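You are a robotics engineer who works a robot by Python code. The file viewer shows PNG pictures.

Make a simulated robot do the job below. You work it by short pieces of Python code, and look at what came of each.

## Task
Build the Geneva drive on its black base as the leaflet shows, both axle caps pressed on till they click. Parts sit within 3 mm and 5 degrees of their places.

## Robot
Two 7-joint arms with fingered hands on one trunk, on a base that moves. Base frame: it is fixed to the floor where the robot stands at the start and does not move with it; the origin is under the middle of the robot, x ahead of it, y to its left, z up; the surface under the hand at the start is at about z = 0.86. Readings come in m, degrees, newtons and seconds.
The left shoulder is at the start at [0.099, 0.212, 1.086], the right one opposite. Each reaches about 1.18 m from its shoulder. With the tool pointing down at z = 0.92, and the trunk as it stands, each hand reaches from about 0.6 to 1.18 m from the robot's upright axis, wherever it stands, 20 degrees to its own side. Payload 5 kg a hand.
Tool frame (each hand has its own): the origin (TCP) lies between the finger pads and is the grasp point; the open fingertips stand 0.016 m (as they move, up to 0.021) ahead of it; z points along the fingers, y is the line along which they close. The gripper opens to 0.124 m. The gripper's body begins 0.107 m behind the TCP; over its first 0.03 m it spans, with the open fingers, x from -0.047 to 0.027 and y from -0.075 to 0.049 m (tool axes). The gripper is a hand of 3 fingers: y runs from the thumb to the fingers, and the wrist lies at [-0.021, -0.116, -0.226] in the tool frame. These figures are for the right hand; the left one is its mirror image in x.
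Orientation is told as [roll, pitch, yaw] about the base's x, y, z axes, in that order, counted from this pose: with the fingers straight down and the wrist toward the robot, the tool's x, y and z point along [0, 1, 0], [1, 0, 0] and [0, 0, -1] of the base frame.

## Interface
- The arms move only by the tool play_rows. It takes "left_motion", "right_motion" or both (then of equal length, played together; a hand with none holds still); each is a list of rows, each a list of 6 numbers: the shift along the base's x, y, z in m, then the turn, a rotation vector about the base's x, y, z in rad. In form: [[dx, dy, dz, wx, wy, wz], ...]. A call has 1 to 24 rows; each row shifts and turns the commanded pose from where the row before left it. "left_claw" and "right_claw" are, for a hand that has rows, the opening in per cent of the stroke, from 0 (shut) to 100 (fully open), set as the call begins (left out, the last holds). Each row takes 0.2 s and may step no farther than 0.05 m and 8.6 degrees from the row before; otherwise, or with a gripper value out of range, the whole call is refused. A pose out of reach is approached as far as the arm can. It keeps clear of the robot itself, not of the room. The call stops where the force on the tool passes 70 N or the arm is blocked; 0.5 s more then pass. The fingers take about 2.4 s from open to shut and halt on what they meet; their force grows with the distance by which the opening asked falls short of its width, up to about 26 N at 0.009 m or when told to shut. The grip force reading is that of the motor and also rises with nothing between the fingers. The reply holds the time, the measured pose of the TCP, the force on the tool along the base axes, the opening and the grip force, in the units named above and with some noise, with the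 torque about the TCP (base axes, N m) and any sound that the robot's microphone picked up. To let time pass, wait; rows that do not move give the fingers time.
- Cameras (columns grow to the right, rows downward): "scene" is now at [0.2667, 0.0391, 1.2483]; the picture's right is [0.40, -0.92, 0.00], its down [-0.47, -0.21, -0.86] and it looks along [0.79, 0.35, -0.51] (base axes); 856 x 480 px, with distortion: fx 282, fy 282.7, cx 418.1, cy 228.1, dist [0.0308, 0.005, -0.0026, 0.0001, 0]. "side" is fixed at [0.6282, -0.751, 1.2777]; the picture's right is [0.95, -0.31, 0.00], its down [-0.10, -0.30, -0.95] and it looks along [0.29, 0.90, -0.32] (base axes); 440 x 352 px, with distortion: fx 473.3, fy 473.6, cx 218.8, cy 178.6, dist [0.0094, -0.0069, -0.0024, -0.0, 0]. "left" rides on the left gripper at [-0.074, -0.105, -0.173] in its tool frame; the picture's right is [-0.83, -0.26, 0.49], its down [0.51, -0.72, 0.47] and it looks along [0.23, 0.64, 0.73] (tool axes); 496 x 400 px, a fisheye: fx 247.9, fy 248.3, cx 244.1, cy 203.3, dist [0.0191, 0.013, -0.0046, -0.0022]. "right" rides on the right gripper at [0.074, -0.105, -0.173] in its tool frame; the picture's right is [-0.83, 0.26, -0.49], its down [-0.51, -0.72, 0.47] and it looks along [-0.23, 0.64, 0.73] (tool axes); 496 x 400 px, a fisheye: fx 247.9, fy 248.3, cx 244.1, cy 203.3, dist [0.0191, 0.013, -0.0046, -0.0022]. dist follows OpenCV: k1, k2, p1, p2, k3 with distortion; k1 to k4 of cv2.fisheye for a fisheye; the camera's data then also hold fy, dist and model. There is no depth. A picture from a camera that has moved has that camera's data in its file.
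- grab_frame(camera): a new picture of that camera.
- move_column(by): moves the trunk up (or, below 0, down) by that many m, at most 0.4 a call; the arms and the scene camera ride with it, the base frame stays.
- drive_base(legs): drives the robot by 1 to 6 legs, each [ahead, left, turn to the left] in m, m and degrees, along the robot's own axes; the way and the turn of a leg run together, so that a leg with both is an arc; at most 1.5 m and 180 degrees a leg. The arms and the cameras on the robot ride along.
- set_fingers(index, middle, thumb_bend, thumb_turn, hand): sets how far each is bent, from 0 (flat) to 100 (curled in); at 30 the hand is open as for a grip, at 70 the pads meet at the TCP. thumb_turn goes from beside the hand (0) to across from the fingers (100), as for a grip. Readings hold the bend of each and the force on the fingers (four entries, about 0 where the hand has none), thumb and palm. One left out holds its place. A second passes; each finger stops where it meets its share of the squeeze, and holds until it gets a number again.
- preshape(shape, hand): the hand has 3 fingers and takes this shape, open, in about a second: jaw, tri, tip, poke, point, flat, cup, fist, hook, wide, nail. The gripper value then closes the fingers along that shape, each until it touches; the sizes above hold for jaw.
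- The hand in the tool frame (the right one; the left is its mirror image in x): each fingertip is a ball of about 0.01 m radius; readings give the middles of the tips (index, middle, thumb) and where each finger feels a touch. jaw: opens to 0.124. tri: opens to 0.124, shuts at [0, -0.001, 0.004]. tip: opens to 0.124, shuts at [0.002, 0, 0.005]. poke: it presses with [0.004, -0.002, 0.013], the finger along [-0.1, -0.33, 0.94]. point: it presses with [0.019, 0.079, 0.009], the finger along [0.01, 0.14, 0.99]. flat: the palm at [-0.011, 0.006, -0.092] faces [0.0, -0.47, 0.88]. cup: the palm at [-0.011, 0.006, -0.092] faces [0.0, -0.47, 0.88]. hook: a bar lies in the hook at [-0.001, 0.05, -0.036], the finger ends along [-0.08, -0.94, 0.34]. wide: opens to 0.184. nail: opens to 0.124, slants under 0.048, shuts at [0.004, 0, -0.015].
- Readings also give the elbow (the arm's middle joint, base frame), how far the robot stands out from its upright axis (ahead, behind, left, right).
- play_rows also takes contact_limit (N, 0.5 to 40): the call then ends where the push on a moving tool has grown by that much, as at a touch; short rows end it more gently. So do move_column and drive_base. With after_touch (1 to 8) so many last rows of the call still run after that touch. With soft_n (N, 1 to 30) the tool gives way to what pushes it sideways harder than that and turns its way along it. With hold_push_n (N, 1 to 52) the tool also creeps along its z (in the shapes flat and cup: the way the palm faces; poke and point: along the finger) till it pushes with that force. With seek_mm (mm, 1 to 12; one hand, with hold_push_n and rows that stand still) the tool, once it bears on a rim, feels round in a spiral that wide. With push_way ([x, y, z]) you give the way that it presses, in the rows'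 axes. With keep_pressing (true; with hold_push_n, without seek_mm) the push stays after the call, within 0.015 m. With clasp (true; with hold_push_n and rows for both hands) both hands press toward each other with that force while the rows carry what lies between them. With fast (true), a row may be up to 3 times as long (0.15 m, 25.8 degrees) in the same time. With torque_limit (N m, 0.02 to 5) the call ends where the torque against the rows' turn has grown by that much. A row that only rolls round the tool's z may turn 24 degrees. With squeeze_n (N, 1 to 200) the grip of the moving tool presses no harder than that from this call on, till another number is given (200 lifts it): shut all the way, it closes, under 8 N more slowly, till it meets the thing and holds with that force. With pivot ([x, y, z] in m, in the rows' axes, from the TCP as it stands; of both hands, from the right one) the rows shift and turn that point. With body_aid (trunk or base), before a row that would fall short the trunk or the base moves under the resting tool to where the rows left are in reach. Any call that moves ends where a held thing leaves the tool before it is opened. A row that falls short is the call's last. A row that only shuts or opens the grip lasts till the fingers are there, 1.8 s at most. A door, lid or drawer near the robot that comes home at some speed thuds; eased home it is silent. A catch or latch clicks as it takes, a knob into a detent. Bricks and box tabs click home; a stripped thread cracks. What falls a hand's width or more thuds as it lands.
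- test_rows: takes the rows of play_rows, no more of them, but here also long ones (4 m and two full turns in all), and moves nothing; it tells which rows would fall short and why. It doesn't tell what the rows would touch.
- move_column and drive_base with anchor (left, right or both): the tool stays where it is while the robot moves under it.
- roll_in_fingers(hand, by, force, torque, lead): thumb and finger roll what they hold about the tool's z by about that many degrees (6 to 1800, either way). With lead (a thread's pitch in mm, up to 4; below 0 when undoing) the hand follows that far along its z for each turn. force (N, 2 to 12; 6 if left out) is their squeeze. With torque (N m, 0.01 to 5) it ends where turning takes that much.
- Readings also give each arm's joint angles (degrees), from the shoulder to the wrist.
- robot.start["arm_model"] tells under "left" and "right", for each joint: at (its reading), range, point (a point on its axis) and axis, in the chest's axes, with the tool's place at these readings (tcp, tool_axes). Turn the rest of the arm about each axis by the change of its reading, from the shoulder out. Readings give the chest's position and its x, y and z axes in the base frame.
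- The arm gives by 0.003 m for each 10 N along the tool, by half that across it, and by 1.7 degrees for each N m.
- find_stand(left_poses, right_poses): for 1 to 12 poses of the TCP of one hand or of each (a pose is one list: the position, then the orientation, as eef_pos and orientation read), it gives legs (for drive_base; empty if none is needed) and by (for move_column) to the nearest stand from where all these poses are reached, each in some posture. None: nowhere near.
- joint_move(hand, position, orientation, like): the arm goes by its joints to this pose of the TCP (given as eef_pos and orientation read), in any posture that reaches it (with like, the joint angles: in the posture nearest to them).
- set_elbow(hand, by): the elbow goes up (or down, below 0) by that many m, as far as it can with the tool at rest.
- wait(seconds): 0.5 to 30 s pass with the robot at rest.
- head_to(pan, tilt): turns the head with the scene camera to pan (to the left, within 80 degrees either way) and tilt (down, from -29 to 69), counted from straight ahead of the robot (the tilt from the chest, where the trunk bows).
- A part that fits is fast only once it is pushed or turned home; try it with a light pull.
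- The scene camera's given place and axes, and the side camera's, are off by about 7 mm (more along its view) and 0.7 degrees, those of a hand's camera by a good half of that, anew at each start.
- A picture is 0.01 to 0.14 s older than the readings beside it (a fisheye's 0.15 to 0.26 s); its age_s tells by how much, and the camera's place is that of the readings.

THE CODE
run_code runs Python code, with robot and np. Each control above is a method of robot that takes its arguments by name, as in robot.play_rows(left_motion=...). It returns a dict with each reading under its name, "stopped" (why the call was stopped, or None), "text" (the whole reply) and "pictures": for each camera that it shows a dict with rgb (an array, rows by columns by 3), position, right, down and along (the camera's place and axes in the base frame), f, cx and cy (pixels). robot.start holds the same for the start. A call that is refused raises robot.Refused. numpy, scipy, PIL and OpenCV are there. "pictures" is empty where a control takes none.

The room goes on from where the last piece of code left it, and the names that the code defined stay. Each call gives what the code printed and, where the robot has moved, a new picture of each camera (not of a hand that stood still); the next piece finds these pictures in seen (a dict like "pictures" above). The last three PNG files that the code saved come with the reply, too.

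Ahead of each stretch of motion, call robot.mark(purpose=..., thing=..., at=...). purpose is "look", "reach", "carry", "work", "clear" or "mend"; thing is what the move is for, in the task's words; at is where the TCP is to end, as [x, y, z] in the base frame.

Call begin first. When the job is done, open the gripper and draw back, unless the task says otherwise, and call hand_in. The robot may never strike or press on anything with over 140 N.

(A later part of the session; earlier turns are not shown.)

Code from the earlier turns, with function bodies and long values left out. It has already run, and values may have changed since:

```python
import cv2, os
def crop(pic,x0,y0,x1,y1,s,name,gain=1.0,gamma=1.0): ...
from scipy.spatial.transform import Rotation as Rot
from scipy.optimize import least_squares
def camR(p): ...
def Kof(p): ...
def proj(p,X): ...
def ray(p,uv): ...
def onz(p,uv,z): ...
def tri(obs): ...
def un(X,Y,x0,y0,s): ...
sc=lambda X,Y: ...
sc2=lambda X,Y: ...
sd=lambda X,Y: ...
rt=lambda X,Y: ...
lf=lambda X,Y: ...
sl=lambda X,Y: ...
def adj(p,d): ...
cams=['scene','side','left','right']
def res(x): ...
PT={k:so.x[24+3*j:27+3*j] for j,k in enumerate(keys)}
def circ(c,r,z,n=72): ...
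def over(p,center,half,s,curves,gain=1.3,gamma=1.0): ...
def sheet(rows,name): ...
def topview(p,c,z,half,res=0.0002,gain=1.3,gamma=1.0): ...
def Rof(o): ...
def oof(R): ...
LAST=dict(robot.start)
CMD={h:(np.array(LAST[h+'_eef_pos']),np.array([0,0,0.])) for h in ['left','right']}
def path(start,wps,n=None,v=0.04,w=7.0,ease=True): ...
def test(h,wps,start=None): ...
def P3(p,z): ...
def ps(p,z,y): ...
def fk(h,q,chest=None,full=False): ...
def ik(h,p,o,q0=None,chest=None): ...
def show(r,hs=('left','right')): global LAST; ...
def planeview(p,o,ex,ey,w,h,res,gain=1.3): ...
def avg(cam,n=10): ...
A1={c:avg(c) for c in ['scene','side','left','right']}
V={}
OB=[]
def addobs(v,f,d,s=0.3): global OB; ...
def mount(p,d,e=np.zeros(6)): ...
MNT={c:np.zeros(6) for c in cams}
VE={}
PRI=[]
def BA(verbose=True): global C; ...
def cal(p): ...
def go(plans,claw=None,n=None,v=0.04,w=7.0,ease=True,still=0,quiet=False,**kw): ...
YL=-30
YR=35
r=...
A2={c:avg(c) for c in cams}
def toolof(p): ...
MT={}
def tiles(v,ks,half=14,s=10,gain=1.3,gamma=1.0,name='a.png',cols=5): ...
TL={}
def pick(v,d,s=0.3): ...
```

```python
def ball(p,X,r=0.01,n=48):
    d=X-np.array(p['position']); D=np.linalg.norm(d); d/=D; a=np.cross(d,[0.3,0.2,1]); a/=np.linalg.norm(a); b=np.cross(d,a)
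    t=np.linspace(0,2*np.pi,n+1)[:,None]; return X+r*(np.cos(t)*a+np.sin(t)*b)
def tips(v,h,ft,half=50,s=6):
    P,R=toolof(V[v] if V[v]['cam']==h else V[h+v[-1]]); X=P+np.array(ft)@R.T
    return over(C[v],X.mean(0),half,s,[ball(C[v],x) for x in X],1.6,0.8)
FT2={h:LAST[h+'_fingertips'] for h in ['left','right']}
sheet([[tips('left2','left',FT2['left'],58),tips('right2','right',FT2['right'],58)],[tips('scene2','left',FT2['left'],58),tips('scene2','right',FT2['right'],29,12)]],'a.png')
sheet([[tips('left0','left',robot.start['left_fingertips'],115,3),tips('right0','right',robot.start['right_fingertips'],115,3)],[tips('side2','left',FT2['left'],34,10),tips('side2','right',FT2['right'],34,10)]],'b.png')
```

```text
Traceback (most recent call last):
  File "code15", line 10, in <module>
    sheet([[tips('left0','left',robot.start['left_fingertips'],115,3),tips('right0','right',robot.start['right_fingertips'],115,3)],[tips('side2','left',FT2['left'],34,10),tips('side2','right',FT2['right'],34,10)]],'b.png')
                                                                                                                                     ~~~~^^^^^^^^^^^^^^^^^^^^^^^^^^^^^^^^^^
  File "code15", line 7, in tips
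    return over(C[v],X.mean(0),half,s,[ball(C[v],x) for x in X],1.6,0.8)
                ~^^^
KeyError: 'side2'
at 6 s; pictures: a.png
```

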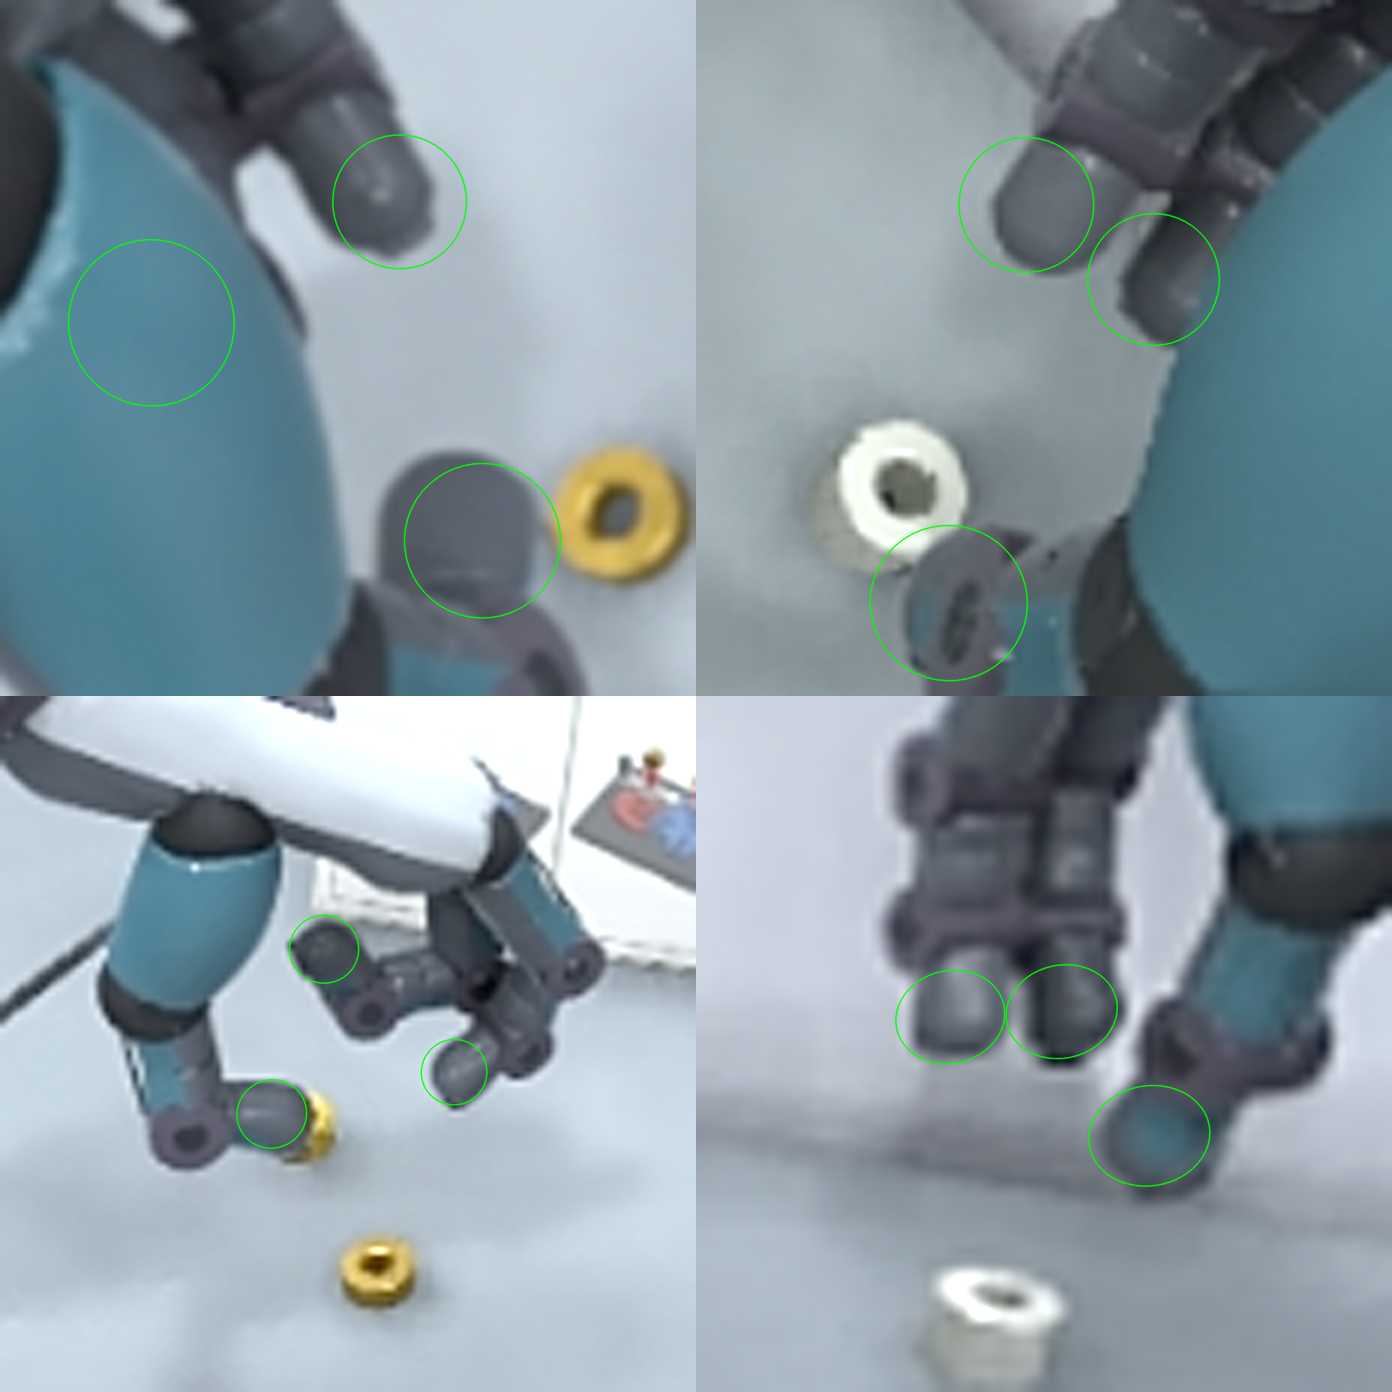

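```python
Mr=(MT['right'][0]+np.diag([-1,1,1])@MT['left'][0]@np.diag([-1,1,1]))/2; u,s_,vt=np.linalg.svd(Mr); Mr=u@vt
MT['right']=(Mr,np.array([0.0736,-0.1046,-0.1733])); MT['left']=(np.diag([-1,1,1])@Mr@np.diag([-1,1,1]),np.array([-0.0736,-0.1046,-0.1733]))
FO=[]  # (view, X world, uv, sigma)
def tipX(v,h,ft):
    P,R=toolof(V[h+v[-1]]); return P+np.array(ft)@R.T
def org(v,h,half):
    uv=proj(C[v],XT[v,h].mean(0))[0]; return int(round(uv[0]))-half,int(round(uv[1]))-half
# origins as drawn before (old MT)
import copy
MTnew=copy.deepcopy(MT)
for h in ['left','right']:
    ms=[];pp=[]
    for p,rd in [(robot.start['pictures'][h],robot.start),(A2[h],LAST)]:
        R=Rof(rd[h+'_orientation']); ms.append(camR(p)@R); pp.append(R.T@(np.array(p['position'])-rd[h+'_eef_pos']))
    u,s_,vt=np.linalg.svd(np.mean(ms,0)); MT[h]=(u@vt,np.mean(pp,0))
XT={(v,h):tipX(v,h,FT2[h]) for v,h in [('left2','left'),('right2','right'),('scene2','left'),('scene2','right')]}
O={k:org(k[0],k[1],hf) for k,hf in zip(XT,[58,58,58,29])}
MT=MTnew
XT={k:tipX(k[0],k[1],FT2[k[1]]) for k in XT}
def fo(v,h,i,X,Y,s,sg): FO.append((v,XT[v,h][i],un(X,Y,*O[v,h],s),sg))
fo('left2','left',0,381,200,6,1.0); fo('left2','left',2,457,540,6,1.0)
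fo('right2','right',0,1052-696,214,6,1.0); fo('right2','right',1,1177-696,286,6,1.0)
fo('scene2','left',0,460,1072-696,6,0.8); fo('scene2','left',1,326,948-696,6,0.8); fo('scene2','left',2,273,1112-696,6,0.8)
fo('scene2','right',0,958-696,1010-696,12,0.6); fo('scene2','right',1,1070-696,1015-696,12,0.6); fo('scene2','right',2,1157-696,1138-696,12,0.6)
def BA(verbose=True,foc=0.0):
    global C,FS
    vs=sorted({o[0] for o in OB}); ks=sorted({o[1] for o in OB}); nv=len(vs)
    for k in ks:
        if k not in PT: PT[k]=tri([(mount(V[o[0]],MNT[V[o[0]]['cam']]),o[2]) for o in OB if o[1]==k])[0]
    byv={v:[o for o in OB if o[0]==v] for v in vs}
    idx={v:[ks.index(o[1]) for o in byv[v]] for v in vs}; uv={v:np.array([o[2] for o in byv[v]]) for v in vs}; sg={v:np.array([o[3] for o in byv[v]])[:,None] for v in vs}
    S={'scene':[.004,.004,.01,.008,.008,.008],'side':[.004,.004,.01,.008,.008,.008],'left':[.0025,.0025,.006,.005,.005,.005],'right':[.0025,.0025,.006,.005,.005,.005]}
    def unp(x): return {c:x[6*i:6*i+6] for i,c in enumerate(cams)},{v:x[28+6*i:34+6*i] for i,v in enumerate(vs)},x[28+6*nv:].reshape(-1,3),dict(zip(cams,x[24:28]))
    def mk(v,m,e,fs):
        c=V[v]['cam']; q=mount(V[v],m[c],e[v]); q['f']=q['f']*(1+fs[c]); q['fy']=q['fy']*(1+fs[c]); return q
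    def f(x):
        m,e,X,fs=unp(x); r=[m[c]/S[c] for c in cams]+[x[24:28]/(foc+1e-6)]
        for v in vs:
            c=V[v]['cam']; r.append(e[v]/([1e-5]*6 if c=='side' else [VS[0]]*3+[VS[1]]*3)); q=mk(v,m,e,fs)
            r.append(((proj(q,X[idx[v]])-uv[v])/sg[v]).ravel())
            for o in FO:
                if o[0]==v: r.append((proj(q if c in('scene','side') else mk(v,m,{v:np.zeros(6)},fs),o[1])[0]-o[2])/o[3])
        zs=X[[ks.index(k) for k in ['sFL','sFR','sNL','sNR']],2]; r.append((zs-zs.mean())/0.0001)
        r.append(np.array([(X[ks.index(k),a]-val)/s for k,a,val,s in PRI]))
        return np.concatenate(r)
    x0=np.r_[np.concatenate([MNT[c] for c in cams]),np.zeros(4),np.concatenate([VE.get(v,np.zeros(6)) for v in vs]),np.concatenate([PT[k] for k in ks])]
    so=least_squares(f,x0,x_scale=0.001,max_nfev=12); m,e,X,FS=unp(so.x); MNT.update(m); VE.update(e)
    sdall=np.sqrt(np.diag(np.linalg.pinv(so.jac.T@so.jac))); sd=sdall[28+6*nv:].reshape(-1,3)
    C={v:mk(v,m,e,FS) for v in vs}
    for i,k in enumerate(ks): PT[k]=X[i]
    print('cost',round(so.cost,1),'dof',len(so.fun)-len(x0),'focal',so.x[24:28],sdall[24:28])
    if verbose:
        for c in cams: print(c,m[c])
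        for i,k in enumerate(ks):
            if verbose is True or k in verbose: print(k,X[i],np.round(sd[i]*1000,1))
        print('view err',{v:np.round(e[v]*1000,1).tolist() for v in vs if np.abs(e[v]/([VS[0]]*3+[VS[1]]*3)).max()>2})
    for o in OB:
        d=proj(C[o[0]],PT[o[1]])[0]-o[2]
        if np.abs(d).max()>2.5*o[3]: print('  outlier',o[0],o[1],d)
    if verbose is True: print([np.round(proj(C[o[0]],o[1])[0]-o[2],1).tolist() for o in FO])
def cal(p):
    q=mount(p,MNT[p['cam']]); q['f']=q['f']*(1+FS[p['cam']]); q['fy']=q['fy']*(1+FS[p['cam']]); return q
VS=[0.0004,0.0012]
BA(foc=0.0); BA(foc=0.01)
```

```text
cost 110.2 dof 221 focal [-0. -0.  0.  0.] [0. 0. 0. 0.]
scene [-0.0017  0.0042  0.0053  0.0053  0.002  -0.0141]
side [ 0.0074  0.0022 -0.0038  0.0065  0.0047  0.0077]
left [-0.0021 -0.0042 -0.0035  0.0135  0.0055  0.0037]
right [0.0039 0.001  0.0129 0.0016 0.0025 0.0021]
axL [0.7679 0.1032 0.9306] [0.9 0.6 1. ]
axR [0.7837 0.0245 0.9308] [0.9 0.6 1. ]
brass [0.6323 0.4456 0.8658] [0.8 0.6 1.1]
cap1 [0.9773 0.1778 0.8698] [0.9 0.5 0.9]
cap2 [0.6723 0.5198 0.8697] [0.9 0.8 1.2]
crankcw [0.6588 0.293  0.8648] [0.8 0.5 1. ]
crankhole [0.6285 0.2716 0.8649] [0.8 0.6 1. ]
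knob [0.5939 0.2471 0.8914] [0.8 0.6 1. ]
lfBR [0.919  0.2239 0.8611] [1.  0.5 1. ]
lfTR [1.0599 0.2691 1.125 ] [1.4 0.6 0.9]
red [ 0.9078 -0.1458  0.8983] [1.1 0.7 1. ]
sFL [0.8229 0.1791 0.8715] [0.9 0.5 1. ]
sFR [ 0.8648 -0.0343  0.8715] [1.  0.6 1. ]
sNL [0.6885 0.1526 0.8715] [0.8 0.6 1. ]
sNR [ 0.7307 -0.0612  0.8715] [0.9 0.7 1. ]
star [ 1.0649 -0.0562  0.892 ] [1.3 0.7 1.1]
white [1.1285 0.1469 0.8748] [1.2 0.6 1.1]
view err {'left1': [0.2, 0.5, -0.7, 2.9, 2.2, 1.2], 'left2': [0.3, 0.2, 1.1, -2.1, -2.5, 2.2]}
[[2.3, 0.4], [3.0, 0.1], [-1.2, -1.0], [-1.0, -0.5], [-0.8, -0.0], [-0.1, 0.0], [-0.1, 0.1], [0.2, 0.2], [0.2, -0.6], [0.2, -0.5]]
cost 106.3 dof 221 focal [-0.0048 -0.0017  0.002   0.0054] [0.002  0.0059 0.0023 0.0035]
scene [-0.0016  0.0036  0.0083  0.0063  0.0023 -0.0141]
side [ 0.0071  0.0018 -0.0008  0.0068  0.0047  0.0073]
left [-0.0023 -0.004  -0.004   0.0129  0.0048  0.0037]
right [0.0042 0.001  0.0107 0.0015 0.0039 0.0016]
axL [0.7678 0.1036 0.9308] [0.9 0.6 1. ]
axR [0.7836 0.025  0.931 ] [0.9 0.7 1. ]
brass [0.6323 0.4456 0.866 ] [0.8 0.6 1.1]
cap1 [0.9768 0.1778 0.87  ] [1.  0.5 1. ]
cap2 [0.6722 0.5197 0.8699] [0.9 0.8 1.2]
crankcw [0.6589 0.2931 0.865 ] [0.8 0.6 1. ]
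crankhole [0.6286 0.2718 0.8651] [0.8 0.6 1. ]
knob [0.594  0.2473 0.8916] [0.8 0.6 1. ]
lfBR [0.9188 0.224  0.8612] [1.  0.5 1.1]
lfTR [1.0599 0.2691 1.1247] [1.4 0.6 0.9]
red [ 0.9076 -0.1449  0.8983] [1.1 0.8 1.1]
sFL [0.8227 0.1793 0.8717] [0.9 0.5 1. ]
sFR [ 0.8646 -0.0337  0.8717] [1.  0.7 1. ]
sNL [0.6886 0.1529 0.8717] [0.8 0.6 1. ]
sNR [ 0.7308 -0.0603  0.8717] [0.9 0.8 1. ]
star [ 1.0643 -0.0559  0.8922] [1.3 0.7 1.1]
white [1.1281 0.147  0.8748] [1.3 0.6 1.1]
view err {'left1': [0.1, 0.4, -0.6, 2.7, 2.3, 1.1], 'left2': [0.4, 0.2, 1.1, -2.2, -2.8, 2.3]}
[[2.5, 0.4], [3.2, 0.1], [-1.1, -1.0], [-1.0, -0.6], [-0.8, -0.0], [-0.1, 0.1], [-0.1, 0.2], [0.1, 0.2], [0.1, -0.7], [0.2, -0.5]]
at 6 s; pictures: none, as the robot has not moved
```

```python
BA(False,foc=0.002)
def tcp_for(obj,off,yaw,z):
    p=np.array(obj)-Rof([0,0,yaw])@np.array([off[0],off[1],0]); p[2]=z; return p
# the left arm's commanded pose was 2 mm from my record
CMD['left']=(np.array([0.6327,0.4421,0.9238]),np.array([0,0,YL]))
robot.mark(purpose='reach',thing='brass spacer and white spacer',at=tcp_for(PT['brass'],(-0.0037,-0.0005),YL,0.872).tolist())
r=go({'left':[(tcp_for(PT['brass'],(-0.0030,-0.0005),YL,0.872),[0,0,YL])],'right':[(tcp_for(PT['white'],(-0.0035,0.001),YR,0.895),[0,0,YR])]},n=4)
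print(CMD)
A3={c:avg(c) for c in cams}
for c in cams: V[c+'3']=A3[c]
FT3={h:LAST[h+'_fingertips'] for h in ['left','right']}
def look(v,h,ft,objs,half,s,gain=1.5,gamma=0.85):
    p=C[v] if v in C else cal(V[v]); P,R=toolof(V[h+v.lstrip('abcdefghijklmnopqrstuvwxyz')]); X=P+np.array(ft)@R.T
    cv=[ball(p,x,0.009) for x in X]
    for c,rr,z0,z1 in objs: cv+=[circ(c,rr,z0),circ(c,rr,z1)]
    return over(p,P,half,s,cv,gain,gamma)
ob=[(PT['brass'],0.012,0.8575,PT['brass'][2])]; ow=[(PT['white'],0.012,0.8575,PT['white'][2])]
sheet([[look('left3','left',FT3['left'],ob,50,7),look('right3','right',FT3['right'],ow,50,7)],[look('scene3','left',FT3['left'],ob,35,10),look('scene3','right',FT3['right'],ow,25,14)]],'a.png')
sheet([[look('side3','left',FT3['left'],ob,25,14),look('side3','right',FT3['right'],ow,25,14)]],'b.png')
```

```text
cost 108.6 dof 221 focal [-0.0023 -0.0002  0.0006  0.0012] [0.0014 0.0019 0.0015 0.0018]
t 7.6 stopped None
  left_eef_pos: [0.6338, 0.4474, 0.8712]
  left_orientation: [0.2, -0.1, -29.8]
  left_ft_force: [-0.4, -0.3, -0.2]
  left_ft_torque: [0.03, -0.04, -0.01]
  left_gripper_width: 0.0358
  left_grip_force: 0.0
  left_shape: nail
  left_bend: [70.0, 93.0, 50.0, 100.0]
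  left_finger forces: [0.1, 0.1, 0.0, 0.0, 0.1, 0.1]
  left_fingertips: [[-0.0044, 0.0275, -0.0137], [0.0132, -0.0032, -0.057], [-0.0026, -0.0287, -0.016]]
  left_joint angles: [80.1, 76.3, -37.9, 127.3, 82.8, -64.5, 5.6]
  left_elbow: [0.168, 0.7444, 1.0112]
  right_eef_pos: [1.1247, 0.1513, 0.8954]
  right_orientation: [0.1, -0.1, 34.9]
  right_ft_force: [-0.2, -0.3, -0.1]
  right_ft_torque: [0.01, -0.02, 0.01]
  right_gripper_width: 0.0403
  right_grip_force: 0.1
  right_shape: jaw
  right_bend: [57.0, 57.0, 57.0, 100.0]
  right_finger forces: [0.0, 0.0, 0.0, 0.0, 0.0, 0.0]
  right_fingertips: [[0.0079, 0.0309, 0.0056], [-0.0148, 0.0299, 0.0045], [0.0003, -0.0309, 0.0042]]
  right_joint angles: [118.3, 21.1, -67.4, 55.5, 67.9, -65.0, 7.8]
  right_elbow: [0.6939, -0.1964, 1.0417]
  left joints allow a turn about the tool's z of: [190.0, -140.0]
  right joints allow a turn about the tool's z of: [100.0, -40.0]
{'left': (array([0.6342, 0.4479, 0.872 ]), array([  0.,   0., -30.])), 'right': (array([1.1256, 0.1492, 0.895 ]), array([ 0.,  0., 35.]))}
at 8 s; pictures: scene, right, left, side, a.png, b.png
```

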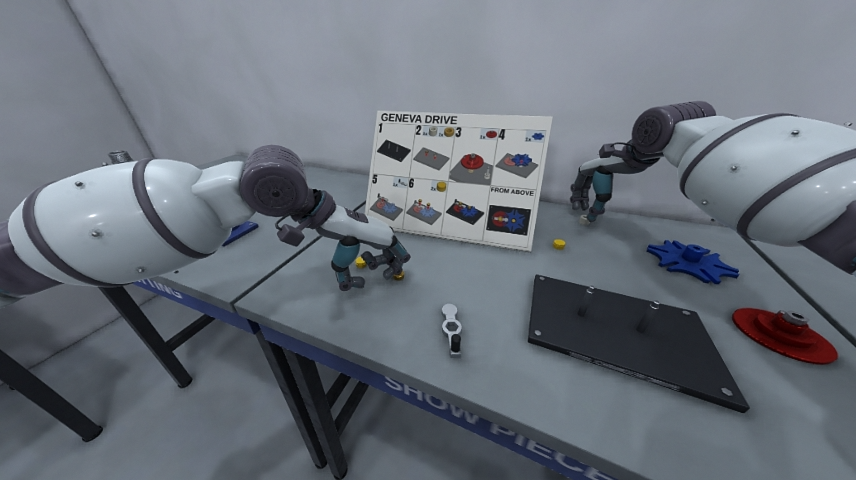

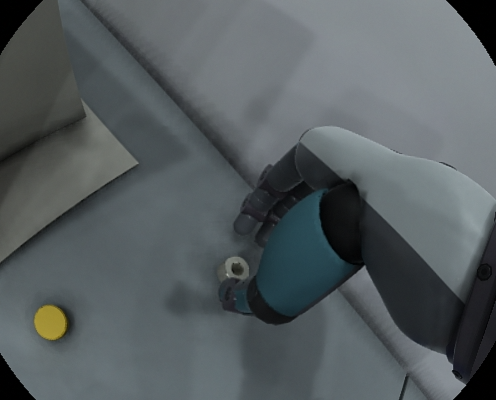

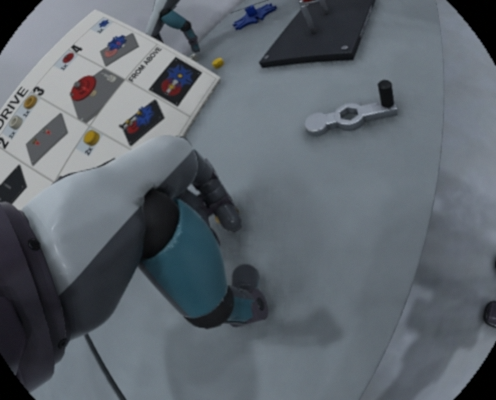

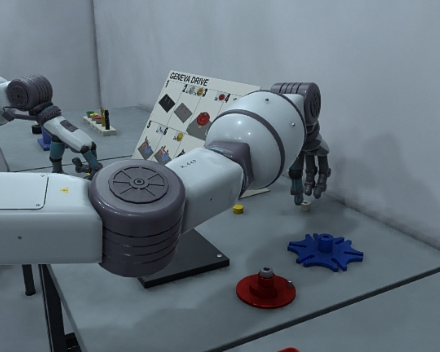

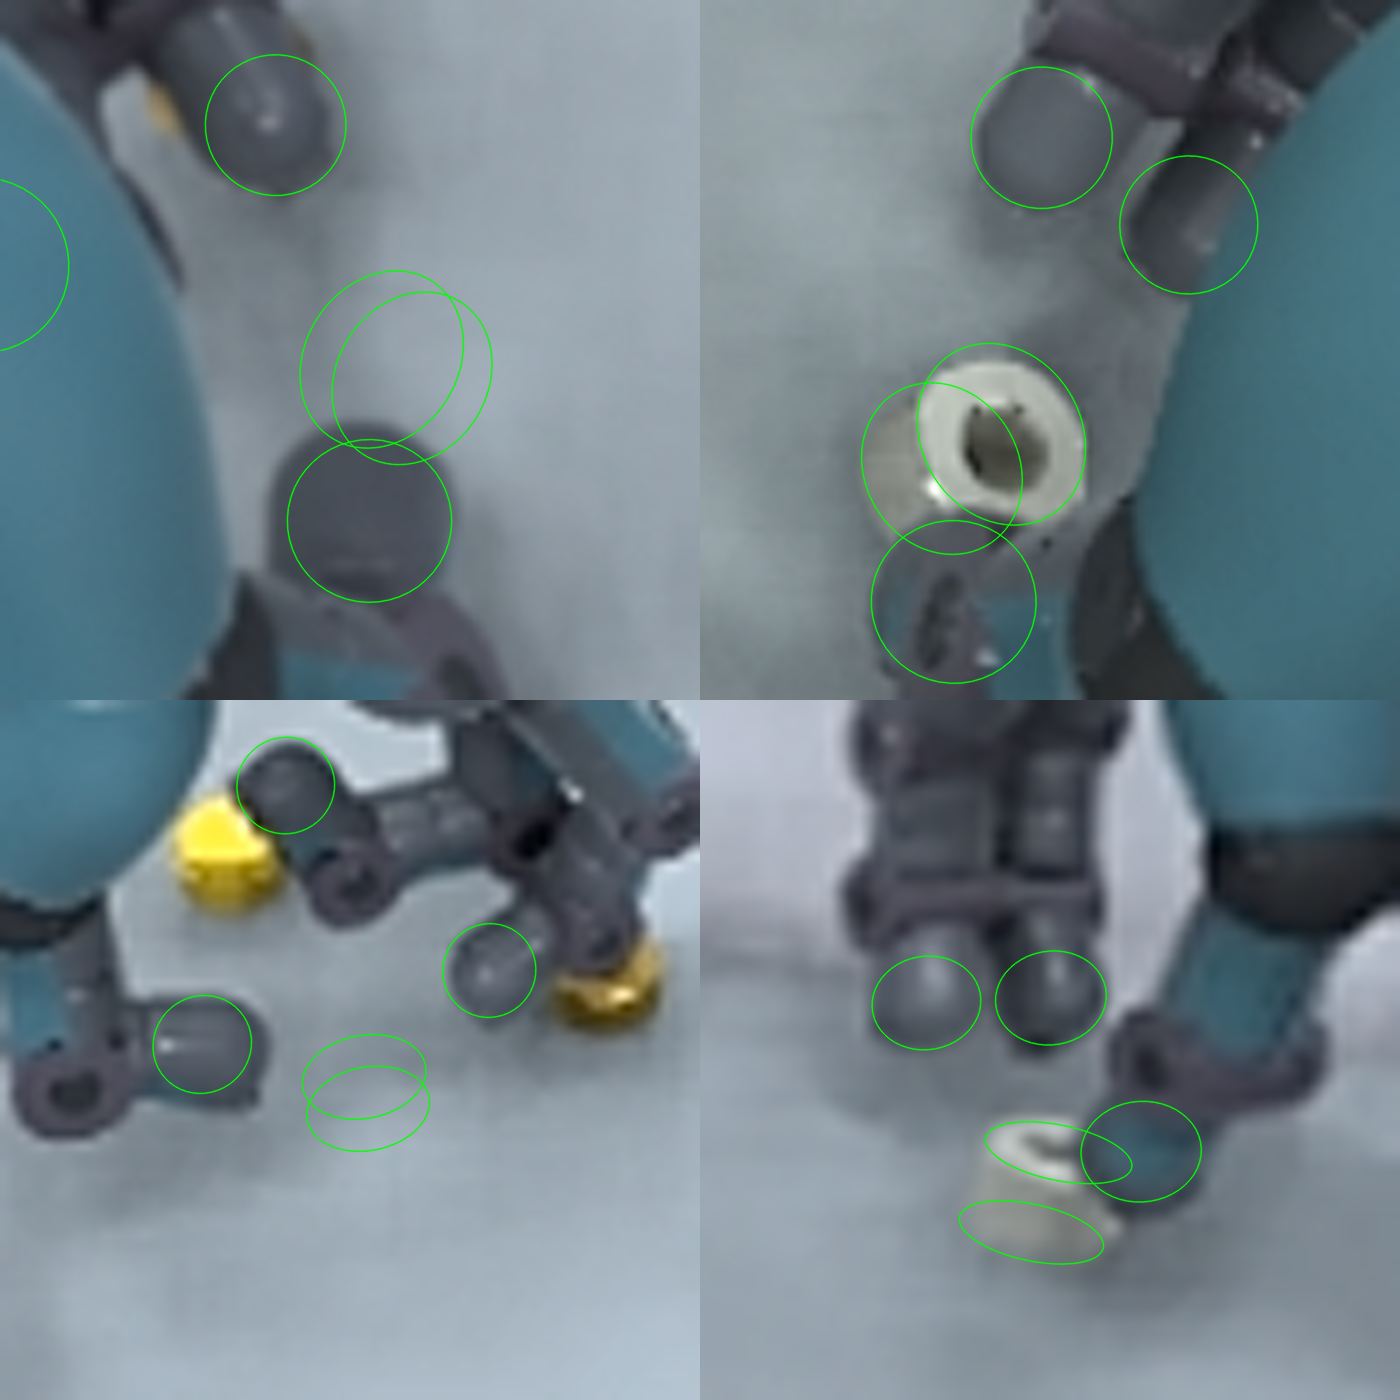

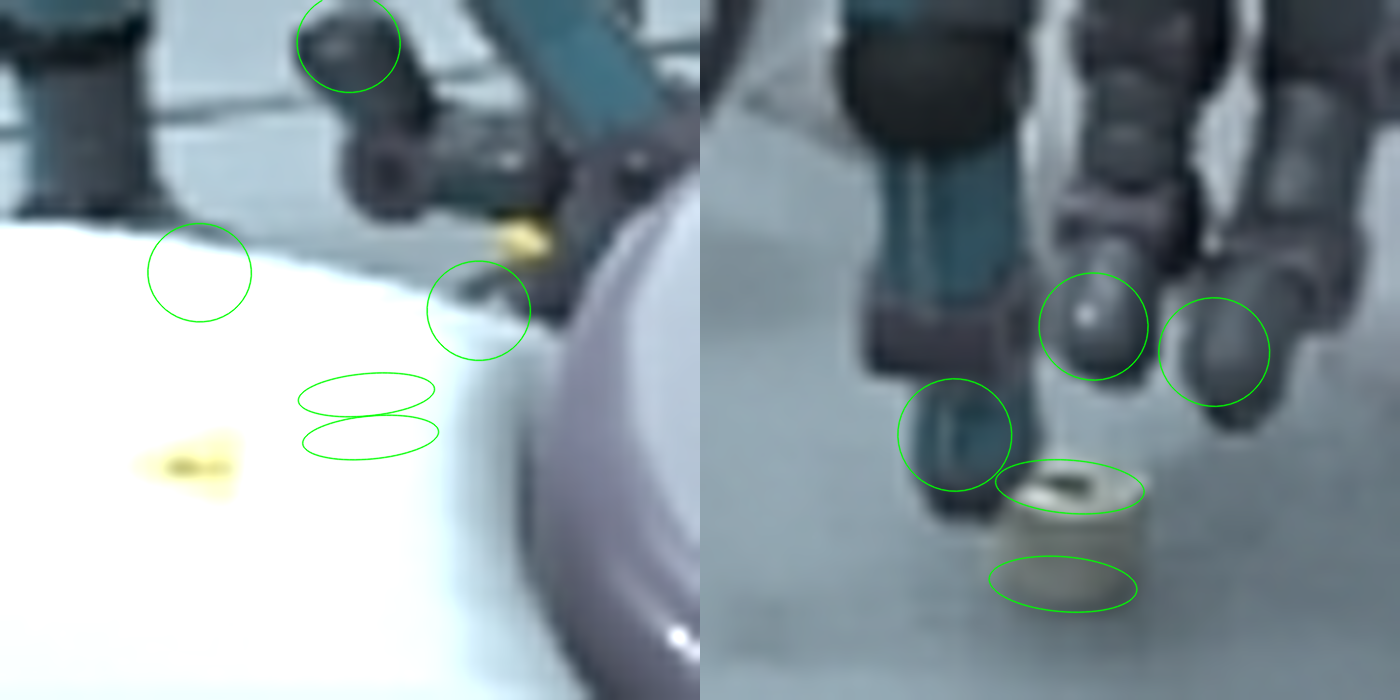

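```python
print(r['text'])
sheet([[crop(A2['scene'],320,220,430,310,7,None,1.5,0.85),crop(A3['scene'],320,220,430,310,7,None,1.5,0.85)],[crop(A2['left'],180,180,290,330,7,None,1.6,0.8),crop(A3['left'],180,180,290,330,7,None,1.6,0.8)]],'a.png')
crop(A3['scene'],330,245,415,300,16,'b.png',1.6,0.8)
```

```text
time: 7.6
left_eef_pos: [0.6338, 0.4474, 0.8712]
left_orientation: [0.2, -0.1, -29.8]
left_ft_force: [-0.4, -0.3, -0.2]
left_ft_torque: [0.03, -0.04, -0.01]
left_gripper_width: 0.0358
left_grip_force: 0.0
left_shape: nail
left_bend: [70.0, 93.0, 50.0, 100.0]
left_finger forces: [0.1, 0.1, 0.0, 0.0, 0.1, 0.1]
left_fingertips: [[-0.0044, 0.0275, -0.0137], [0.0132, -0.0032, -0.057], [-0.0026, -0.0287, -0.016]]
left_joint angles: [80.1, 76.3, -37.9, 127.3, 82.8, -64.5, 5.6]
left_elbow: [0.168, 0.7444, 1.0112]
right_eef_pos: [1.1247, 0.1513, 0.8954]
right_orientation: [0.1, -0.1, 34.9]
right_ft_force: [-0.2, -0.3, -0.1]
right_ft_torque: [0.01, -0.02, 0.01]
right_gripper_width: 0.0403
right_grip_force: 0.1
right_shape: jaw
right_bend: [57.0, 57.0, 57.0, 100.0]
right_finger forces: [0.0, 0.0, 0.0, 0.0, 0.0, 0.0]
right_fingertips: [[0.0079, 0.0309, 0.0056], [-0.0148, 0.0299, 0.0045], [0.0003, -0.0309, 0.0042]]
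right_joint angles: [118.3, 21.1, -67.4, 55.5, 67.9, -65.0, 7.8]
right_elbow: [0.6939, -0.1964, 1.0417]
left joints allow a turn about the tool's z of: [190.0, -140.0]
right joints allow a turn about the tool's z of: [100.0, -40.0]
trunk travel left (down, up): [-0.275, 0.288]
robot x, y, heading: [0.0848, 0.042, 10.9]
stands out: [1.123, 0.297, 0.761, 0.446]
chest position: [0.167, 0.0594, 1.101]
chest axes: [[0.7941, 0.1533, -0.5881], [-0.1896, 0.9819, 0.0], [0.5775, 0.1115, 0.8088]]
head pan, tilt: [23.7, 30.9]
at 8 s; pictures: a.png, b.png
```

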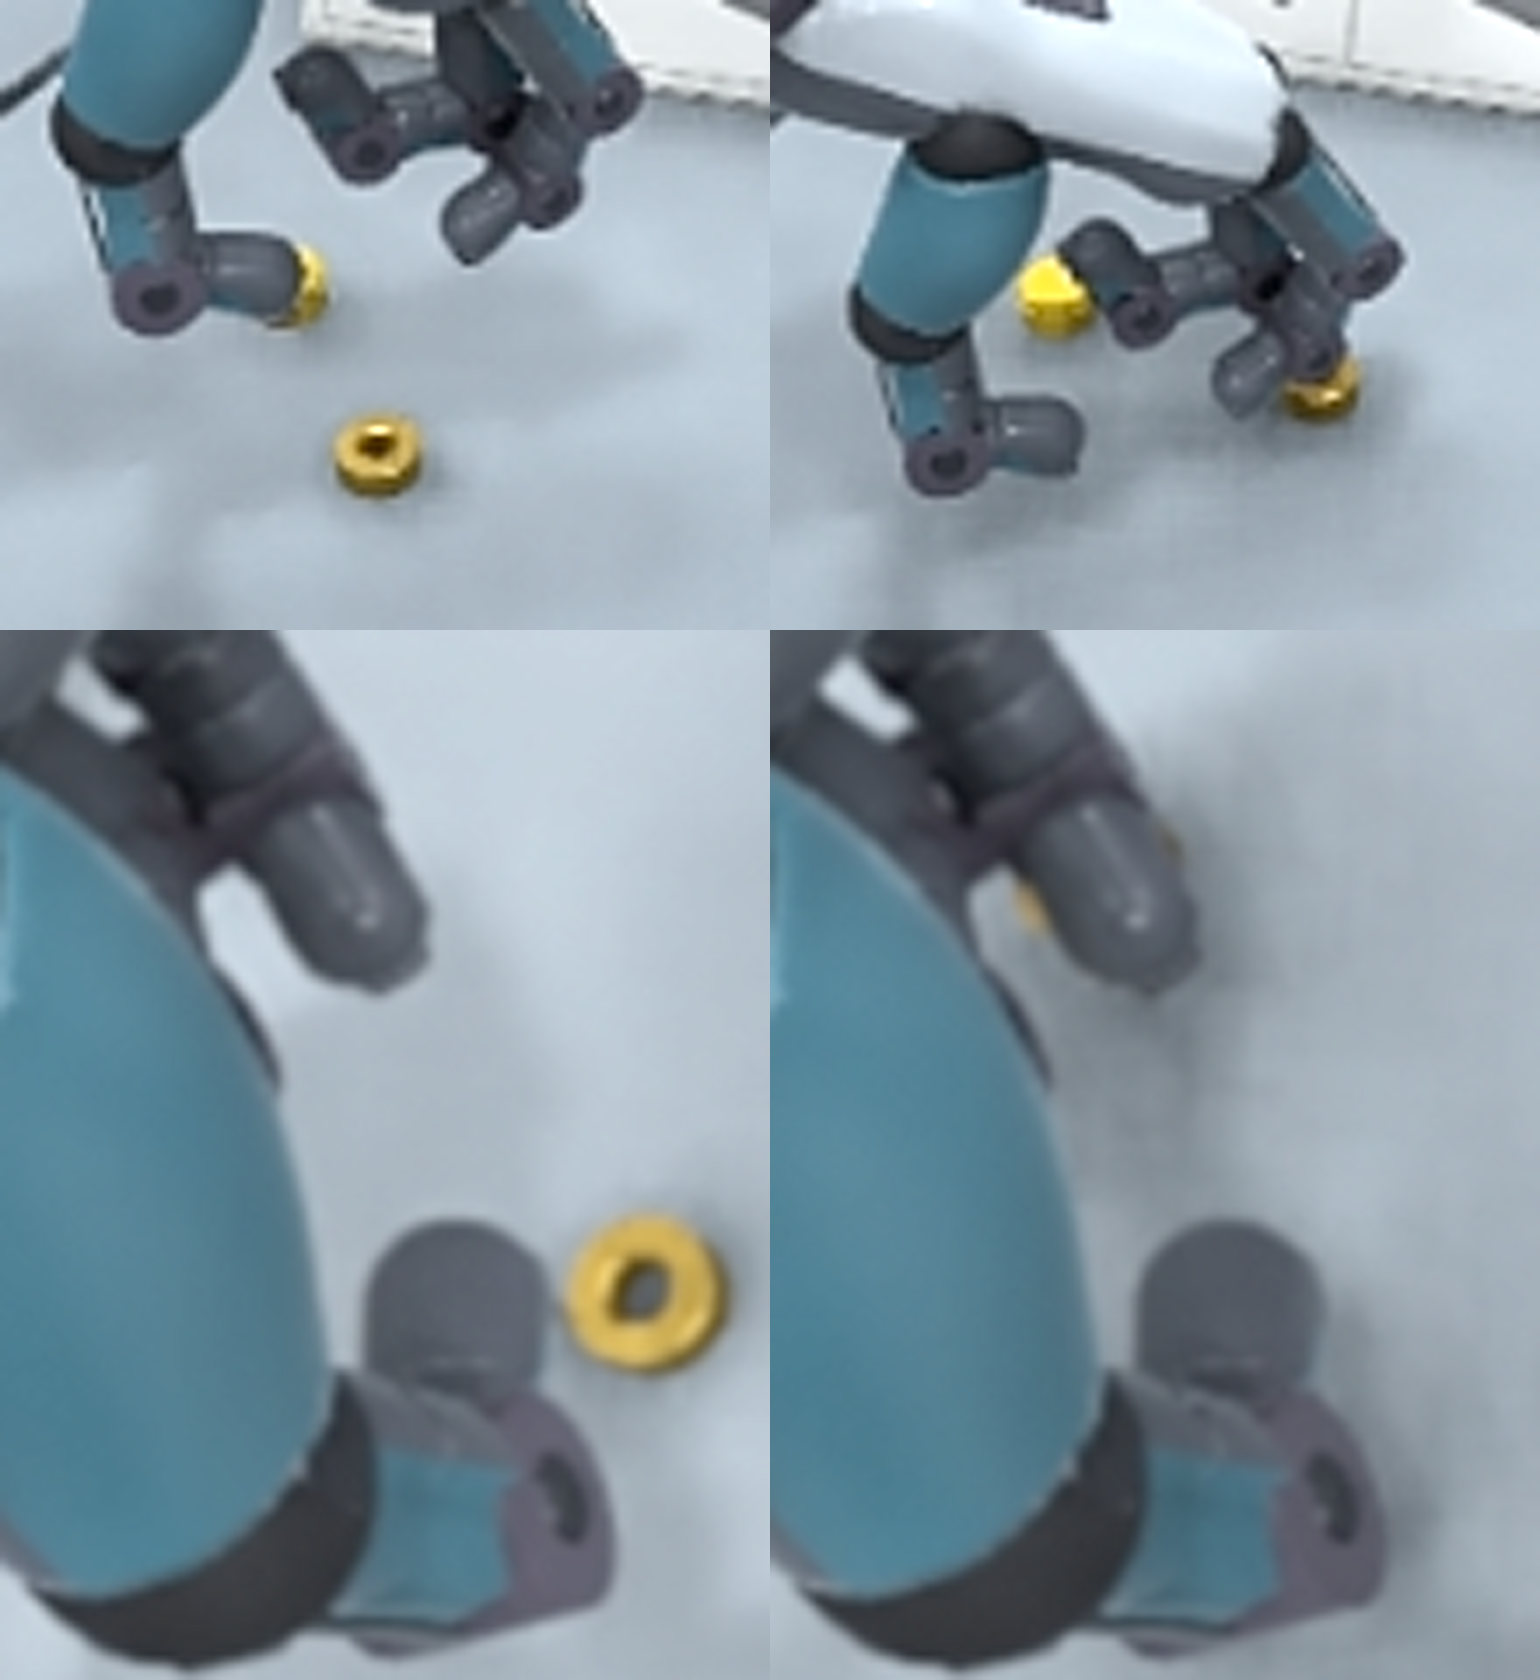

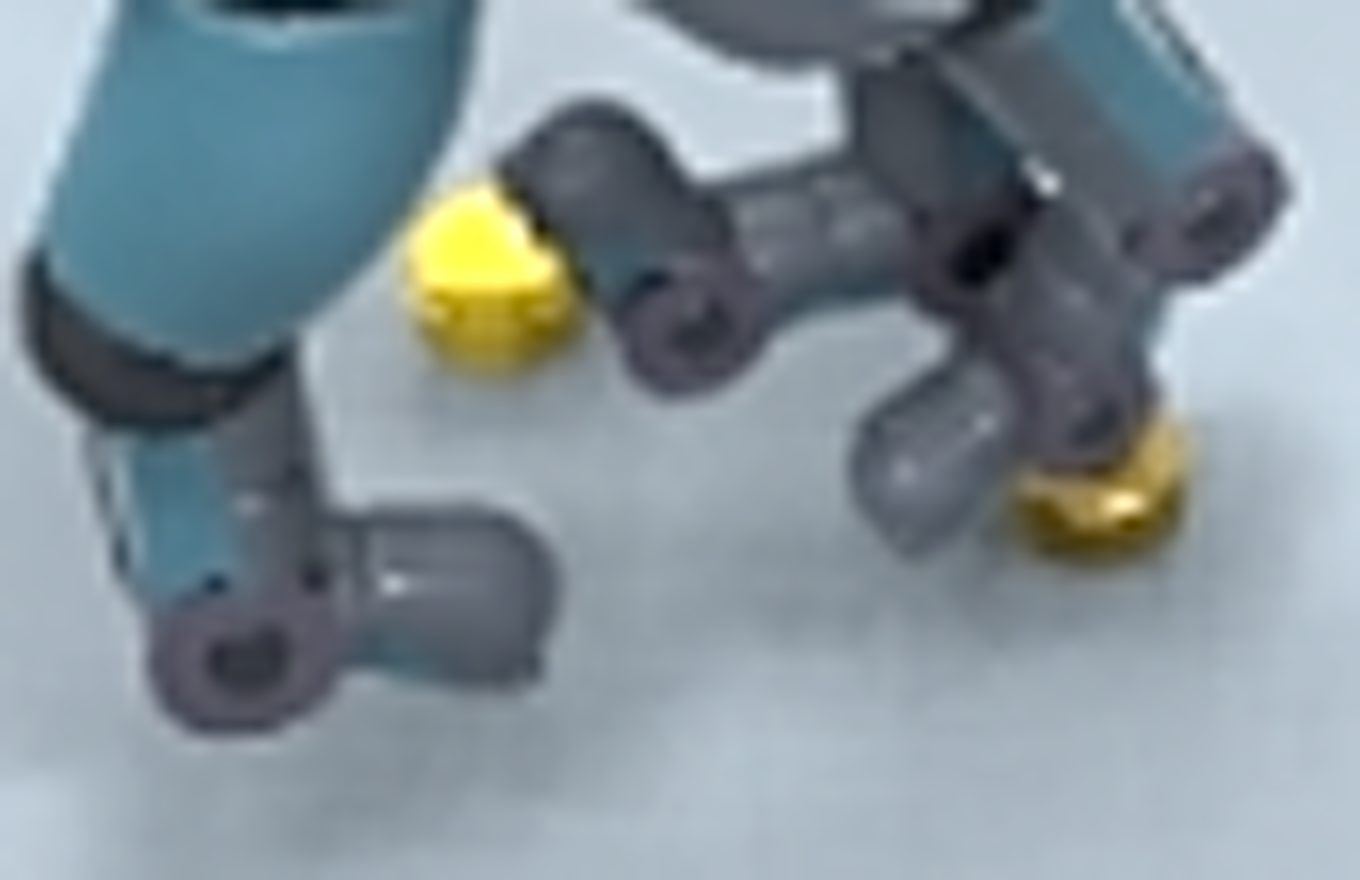

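```python
X,e=tri([(cal(V['scene3']),un(1104,450,330,245,16)),(cal(V['left3']),un(333,243,180,180,7))]); print(X,e)
print(onz(cal(V['scene3']),un(1104,450,330,245,16),0.866),onz(cal(V['left3']),un(333,243,180,180,7),0.866))
tiles('left3',['crankhole','crankcw','knob','sFL','sNL','cap1','lfBR','lfTR'],name='a.png')
tiles('right3',['white','cap1'],half=24,name='b.png')
tiles('scene3',['crankhole','sFL','sFR','sNL','sNR','cap1','red','star','axL','axR'],name='c.png',gain=1.6)
```

```text
[0.6854 0.4264 0.865 ] [array([-0.2,  0.5]), array([-0.8, -0.6])]
[0.6859 0.4262 0.866 ] [0.6829 0.4264 0.866 ]
at 8 s; pictures: a.png, b.png, c.png
```

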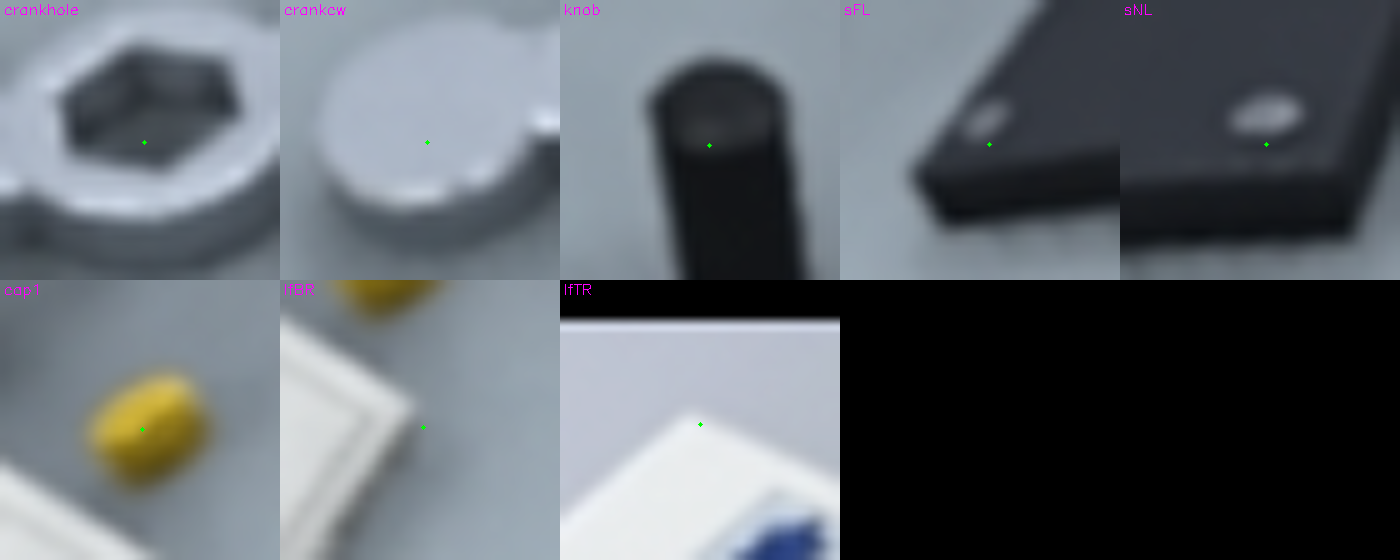

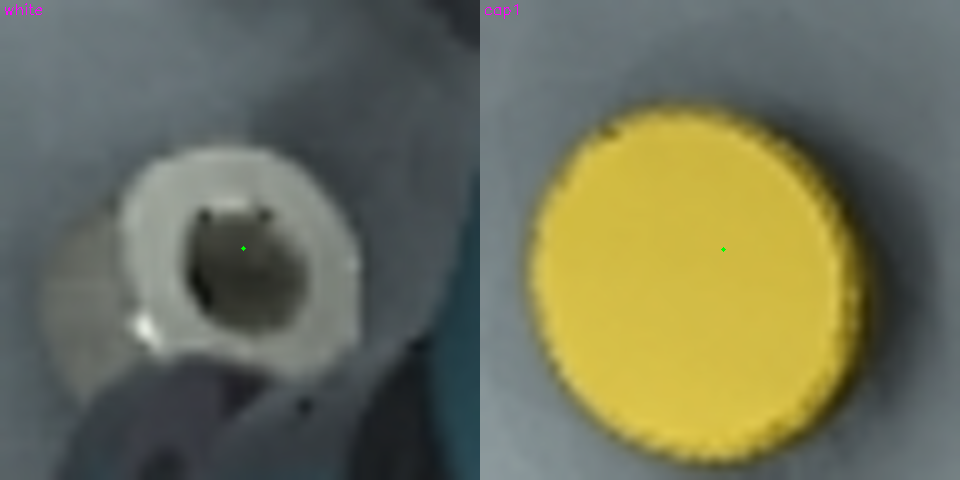

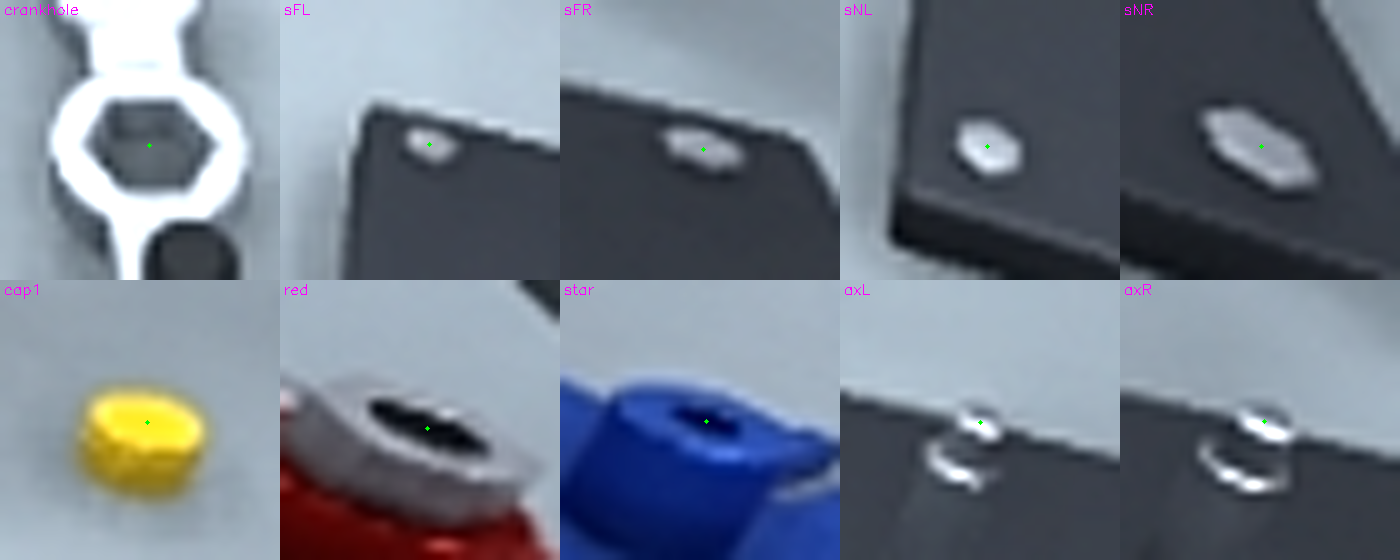

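```python
B3={c:avg(c,6) for c in cams}
for c in cams:
    a=cv2.cvtColor(A3[c]['f32'],cv2.COLOR_RGB2GRAY); b=cv2.cvtColor(B3[c]['f32'],cv2.COLOR_RGB2GRAY)
    print(c,A3[c]['position'],B3[c]['position'],A3[c]['age_s'],B3[c]['age_s'],np.abs(a-b).mean(),np.degrees(Rot.from_matrix(camR(A3[c]).T@camR(B3[c])).as_rotvec()))
    print('  seen',seen[c]['position'] if c in seen else None)
a=cv2.cvtColor(A3['left']['f32'],cv2.COLOR_RGB2GRAY)[70:150,290:410]; b=cv2.cvtColor(B3['left']['f32'],cv2.COLOR_RGB2GRAY)[70:150,290:410]; c_=cv2.cvtColor(r['pictures']['left']['rgb'].astype(np.float32),cv2.COLOR_RGB2GRAY)[70:150,290:410] if 'left' in r['pictures'] else None
print(cv2.phaseCorrelate(a,b), r['pictures'].keys(), c_ is not None and cv2.phaseCorrelate(a,c_))
for h in ['left','right']:
    P,R=toolof(B3[h]); print(h,P,oof(R), fk(h,LAST[h+'_joint angles'])[0])
```

```text
scene [0.3393 0.1325 1.2512] [0.3393 0.1325 1.2512] 0.036 0.036 0.30297744 [0. 0. 0.]
  seen [0.3393 0.1325 1.2512]
side [ 0.6282 -0.751   1.2777] [ 0.6282 -0.751   1.2777] 0.055 0.055 0.2946486 [-0.  0.  0.]
  seen [ 0.6282 -0.751   1.2777]
left [0.5039 0.4351 1.0448] [0.5039 0.4351 1.0448] 0.245 0.245 0.99453104 [-0.  0. -0.]
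  seen [0.5039 0.4351 1.0448]
right [0.998  0.1517 1.0692] [0.998  0.1517 1.0692] 0.175 0.175 0.94337386 [-0. -0.  0.]
  seen [0.998  0.1517 1.0692]
((-0.05539844991982079, -0.017897495853020473), 0.9523476433753967) dict_keys([]) False
left [0.6315 0.4469 0.8717] [  0.0671  -0.0531 -29.8647] [0.6333 0.4478 0.8725]
right [1.1259 0.1519 0.8959] [ 0.2131 -0.147  34.8822] [1.1258 0.1524 0.8966]
at 8 s; pictures: none, as the robot has not moved
```

```python
pick('scene3',dict(crankhole=(149,145),sFL=(430,144),sFR=(703,148),sNL=(988,147),sNR=(1259,149),cap1=(146,420),red=(427,425),star=(706,421),axL=(981,421),axR=(1265,422)))
BR=np.array([0.6850,0.4263,0.866])
tl=tcp_for(BR,(-0.0033,0.0005),YL,0.876)
robot.mark(purpose='mend',thing='brass spacer',at=tl.tolist())
mid=(CMD['left'][0]+tl)/2; mid[2]=0.884
tr=tcp_for(PT['white'],(-0.0035,0.001),YR,0.877)+[0,-0.001,0]
r=go({'left':[(mid,[0,0,YL]),(tl,[0,0,YL])],'right':[(tr,[0,0,YR])]},claw={'left':31},n=7,still=2)
A4={c:avg(c) for c in cams}
for c in cams: V[c+'4']=A4[c]
FT={h:LAST[h+'_fingertips'] for h in ['left','right']}
ob=[(BR,0.012,0.8575,BR[2])]; ow=[(PT['white'],0.012,0.8575,PT['white'][2])]
sheet([[look('left4','left',FT['left'],ob,50,7),look('right4','right',FT['right'],ow,50,7)],[look('scene4','left',FT['left'],ob,35,10),look('scene4','right',FT['right'],ow,25,14)]],'a.png')
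sheet([[look('side4','left',FT['left'],ob,25,14),look('side4','right',FT['right'],ow,25,14)]],'b.png')
print(CMD,[toolof(A4[h])[0] for h in ['left','right']],r['chest position'])
```

```text
t 9.5 stopped None
  left_eef_pos: [0.6833, 0.4288, 0.877]
  left_orientation: [0.2, -0.1, -29.8]
  left_ft_force: [0.5, -0.1, -0.3]
  left_mean force: [0.16, 0.24, -0.23]
  left_ft_torque: [-0.01, 0.0, 0.01]
  left_gripper_width: 0.0386
  left_grip_force: 0.1
  left_shape: nail
  left_bend: [68.0, 93.0, 50.0, 100.0]
  left_finger forces: [0.0, 0.0, 0.0, 0.1, 0.1, 0.0]
  left_fingertips: [[-0.0047, 0.03, -0.014], [0.0132, -0.0032, -0.057], [-0.0032, -0.0301, -0.0161]]
  left_joint angles: [84.7, 66.8, -39.4, 122.0, 78.8, -70.8, 6.5]
  left_elbow: [0.2334, 0.7267, 0.9721]
  right_eef_pos: [1.1234, 0.1488, 0.8785]
  right_orientation: [0.1, -0.3, 34.9]
  right_ft_force: [0.1, 0.1, -0.3]
  right_mean force: [-0.07, 0.54, 0.07]
  right_ft_torque: [-0.01, -0.01, 0.0]
  right_gripper_width: 0.0403
  right_grip_force: 0.1
  right_shape: jaw
  right_bend: [57.0, 57.0, 57.0, 100.0]
  right_finger forces: [0.1, 0.0, 0.1, 0.0, 0.0, 0.0]
  right_fingertips: [[0.0079, 0.0309, 0.0056], [-0.0148, 0.0299, 0.0045], [0.0003, -0.0309, 0.0042]]
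  right_joint angles: [117.0, 21.5, -67.3, 55.9, 67.3, -64.0, 7.8]
  right_elbow: [0.694, -0.2015, 1.0293]
  left joints allow a turn about the tool's z of: [190.0, -150.0]
  right joints allow a turn about the tool's z of: [100.0, -40.0]
{'left': (array([0.6862, 0.4294, 0.876 ]), array([  0.,   0., -30.])), 'right': (array([1.1256, 0.1482, 0.877 ]), array([ 0.,  0., 35.]))} [array([0.683 , 0.4298, 0.8753]), array([1.1251, 0.149 , 0.8779])] [0.1669, 0.0594, 1.1011]
at 10 s; pictures: scene, right, left, side, a.png, b.png
```

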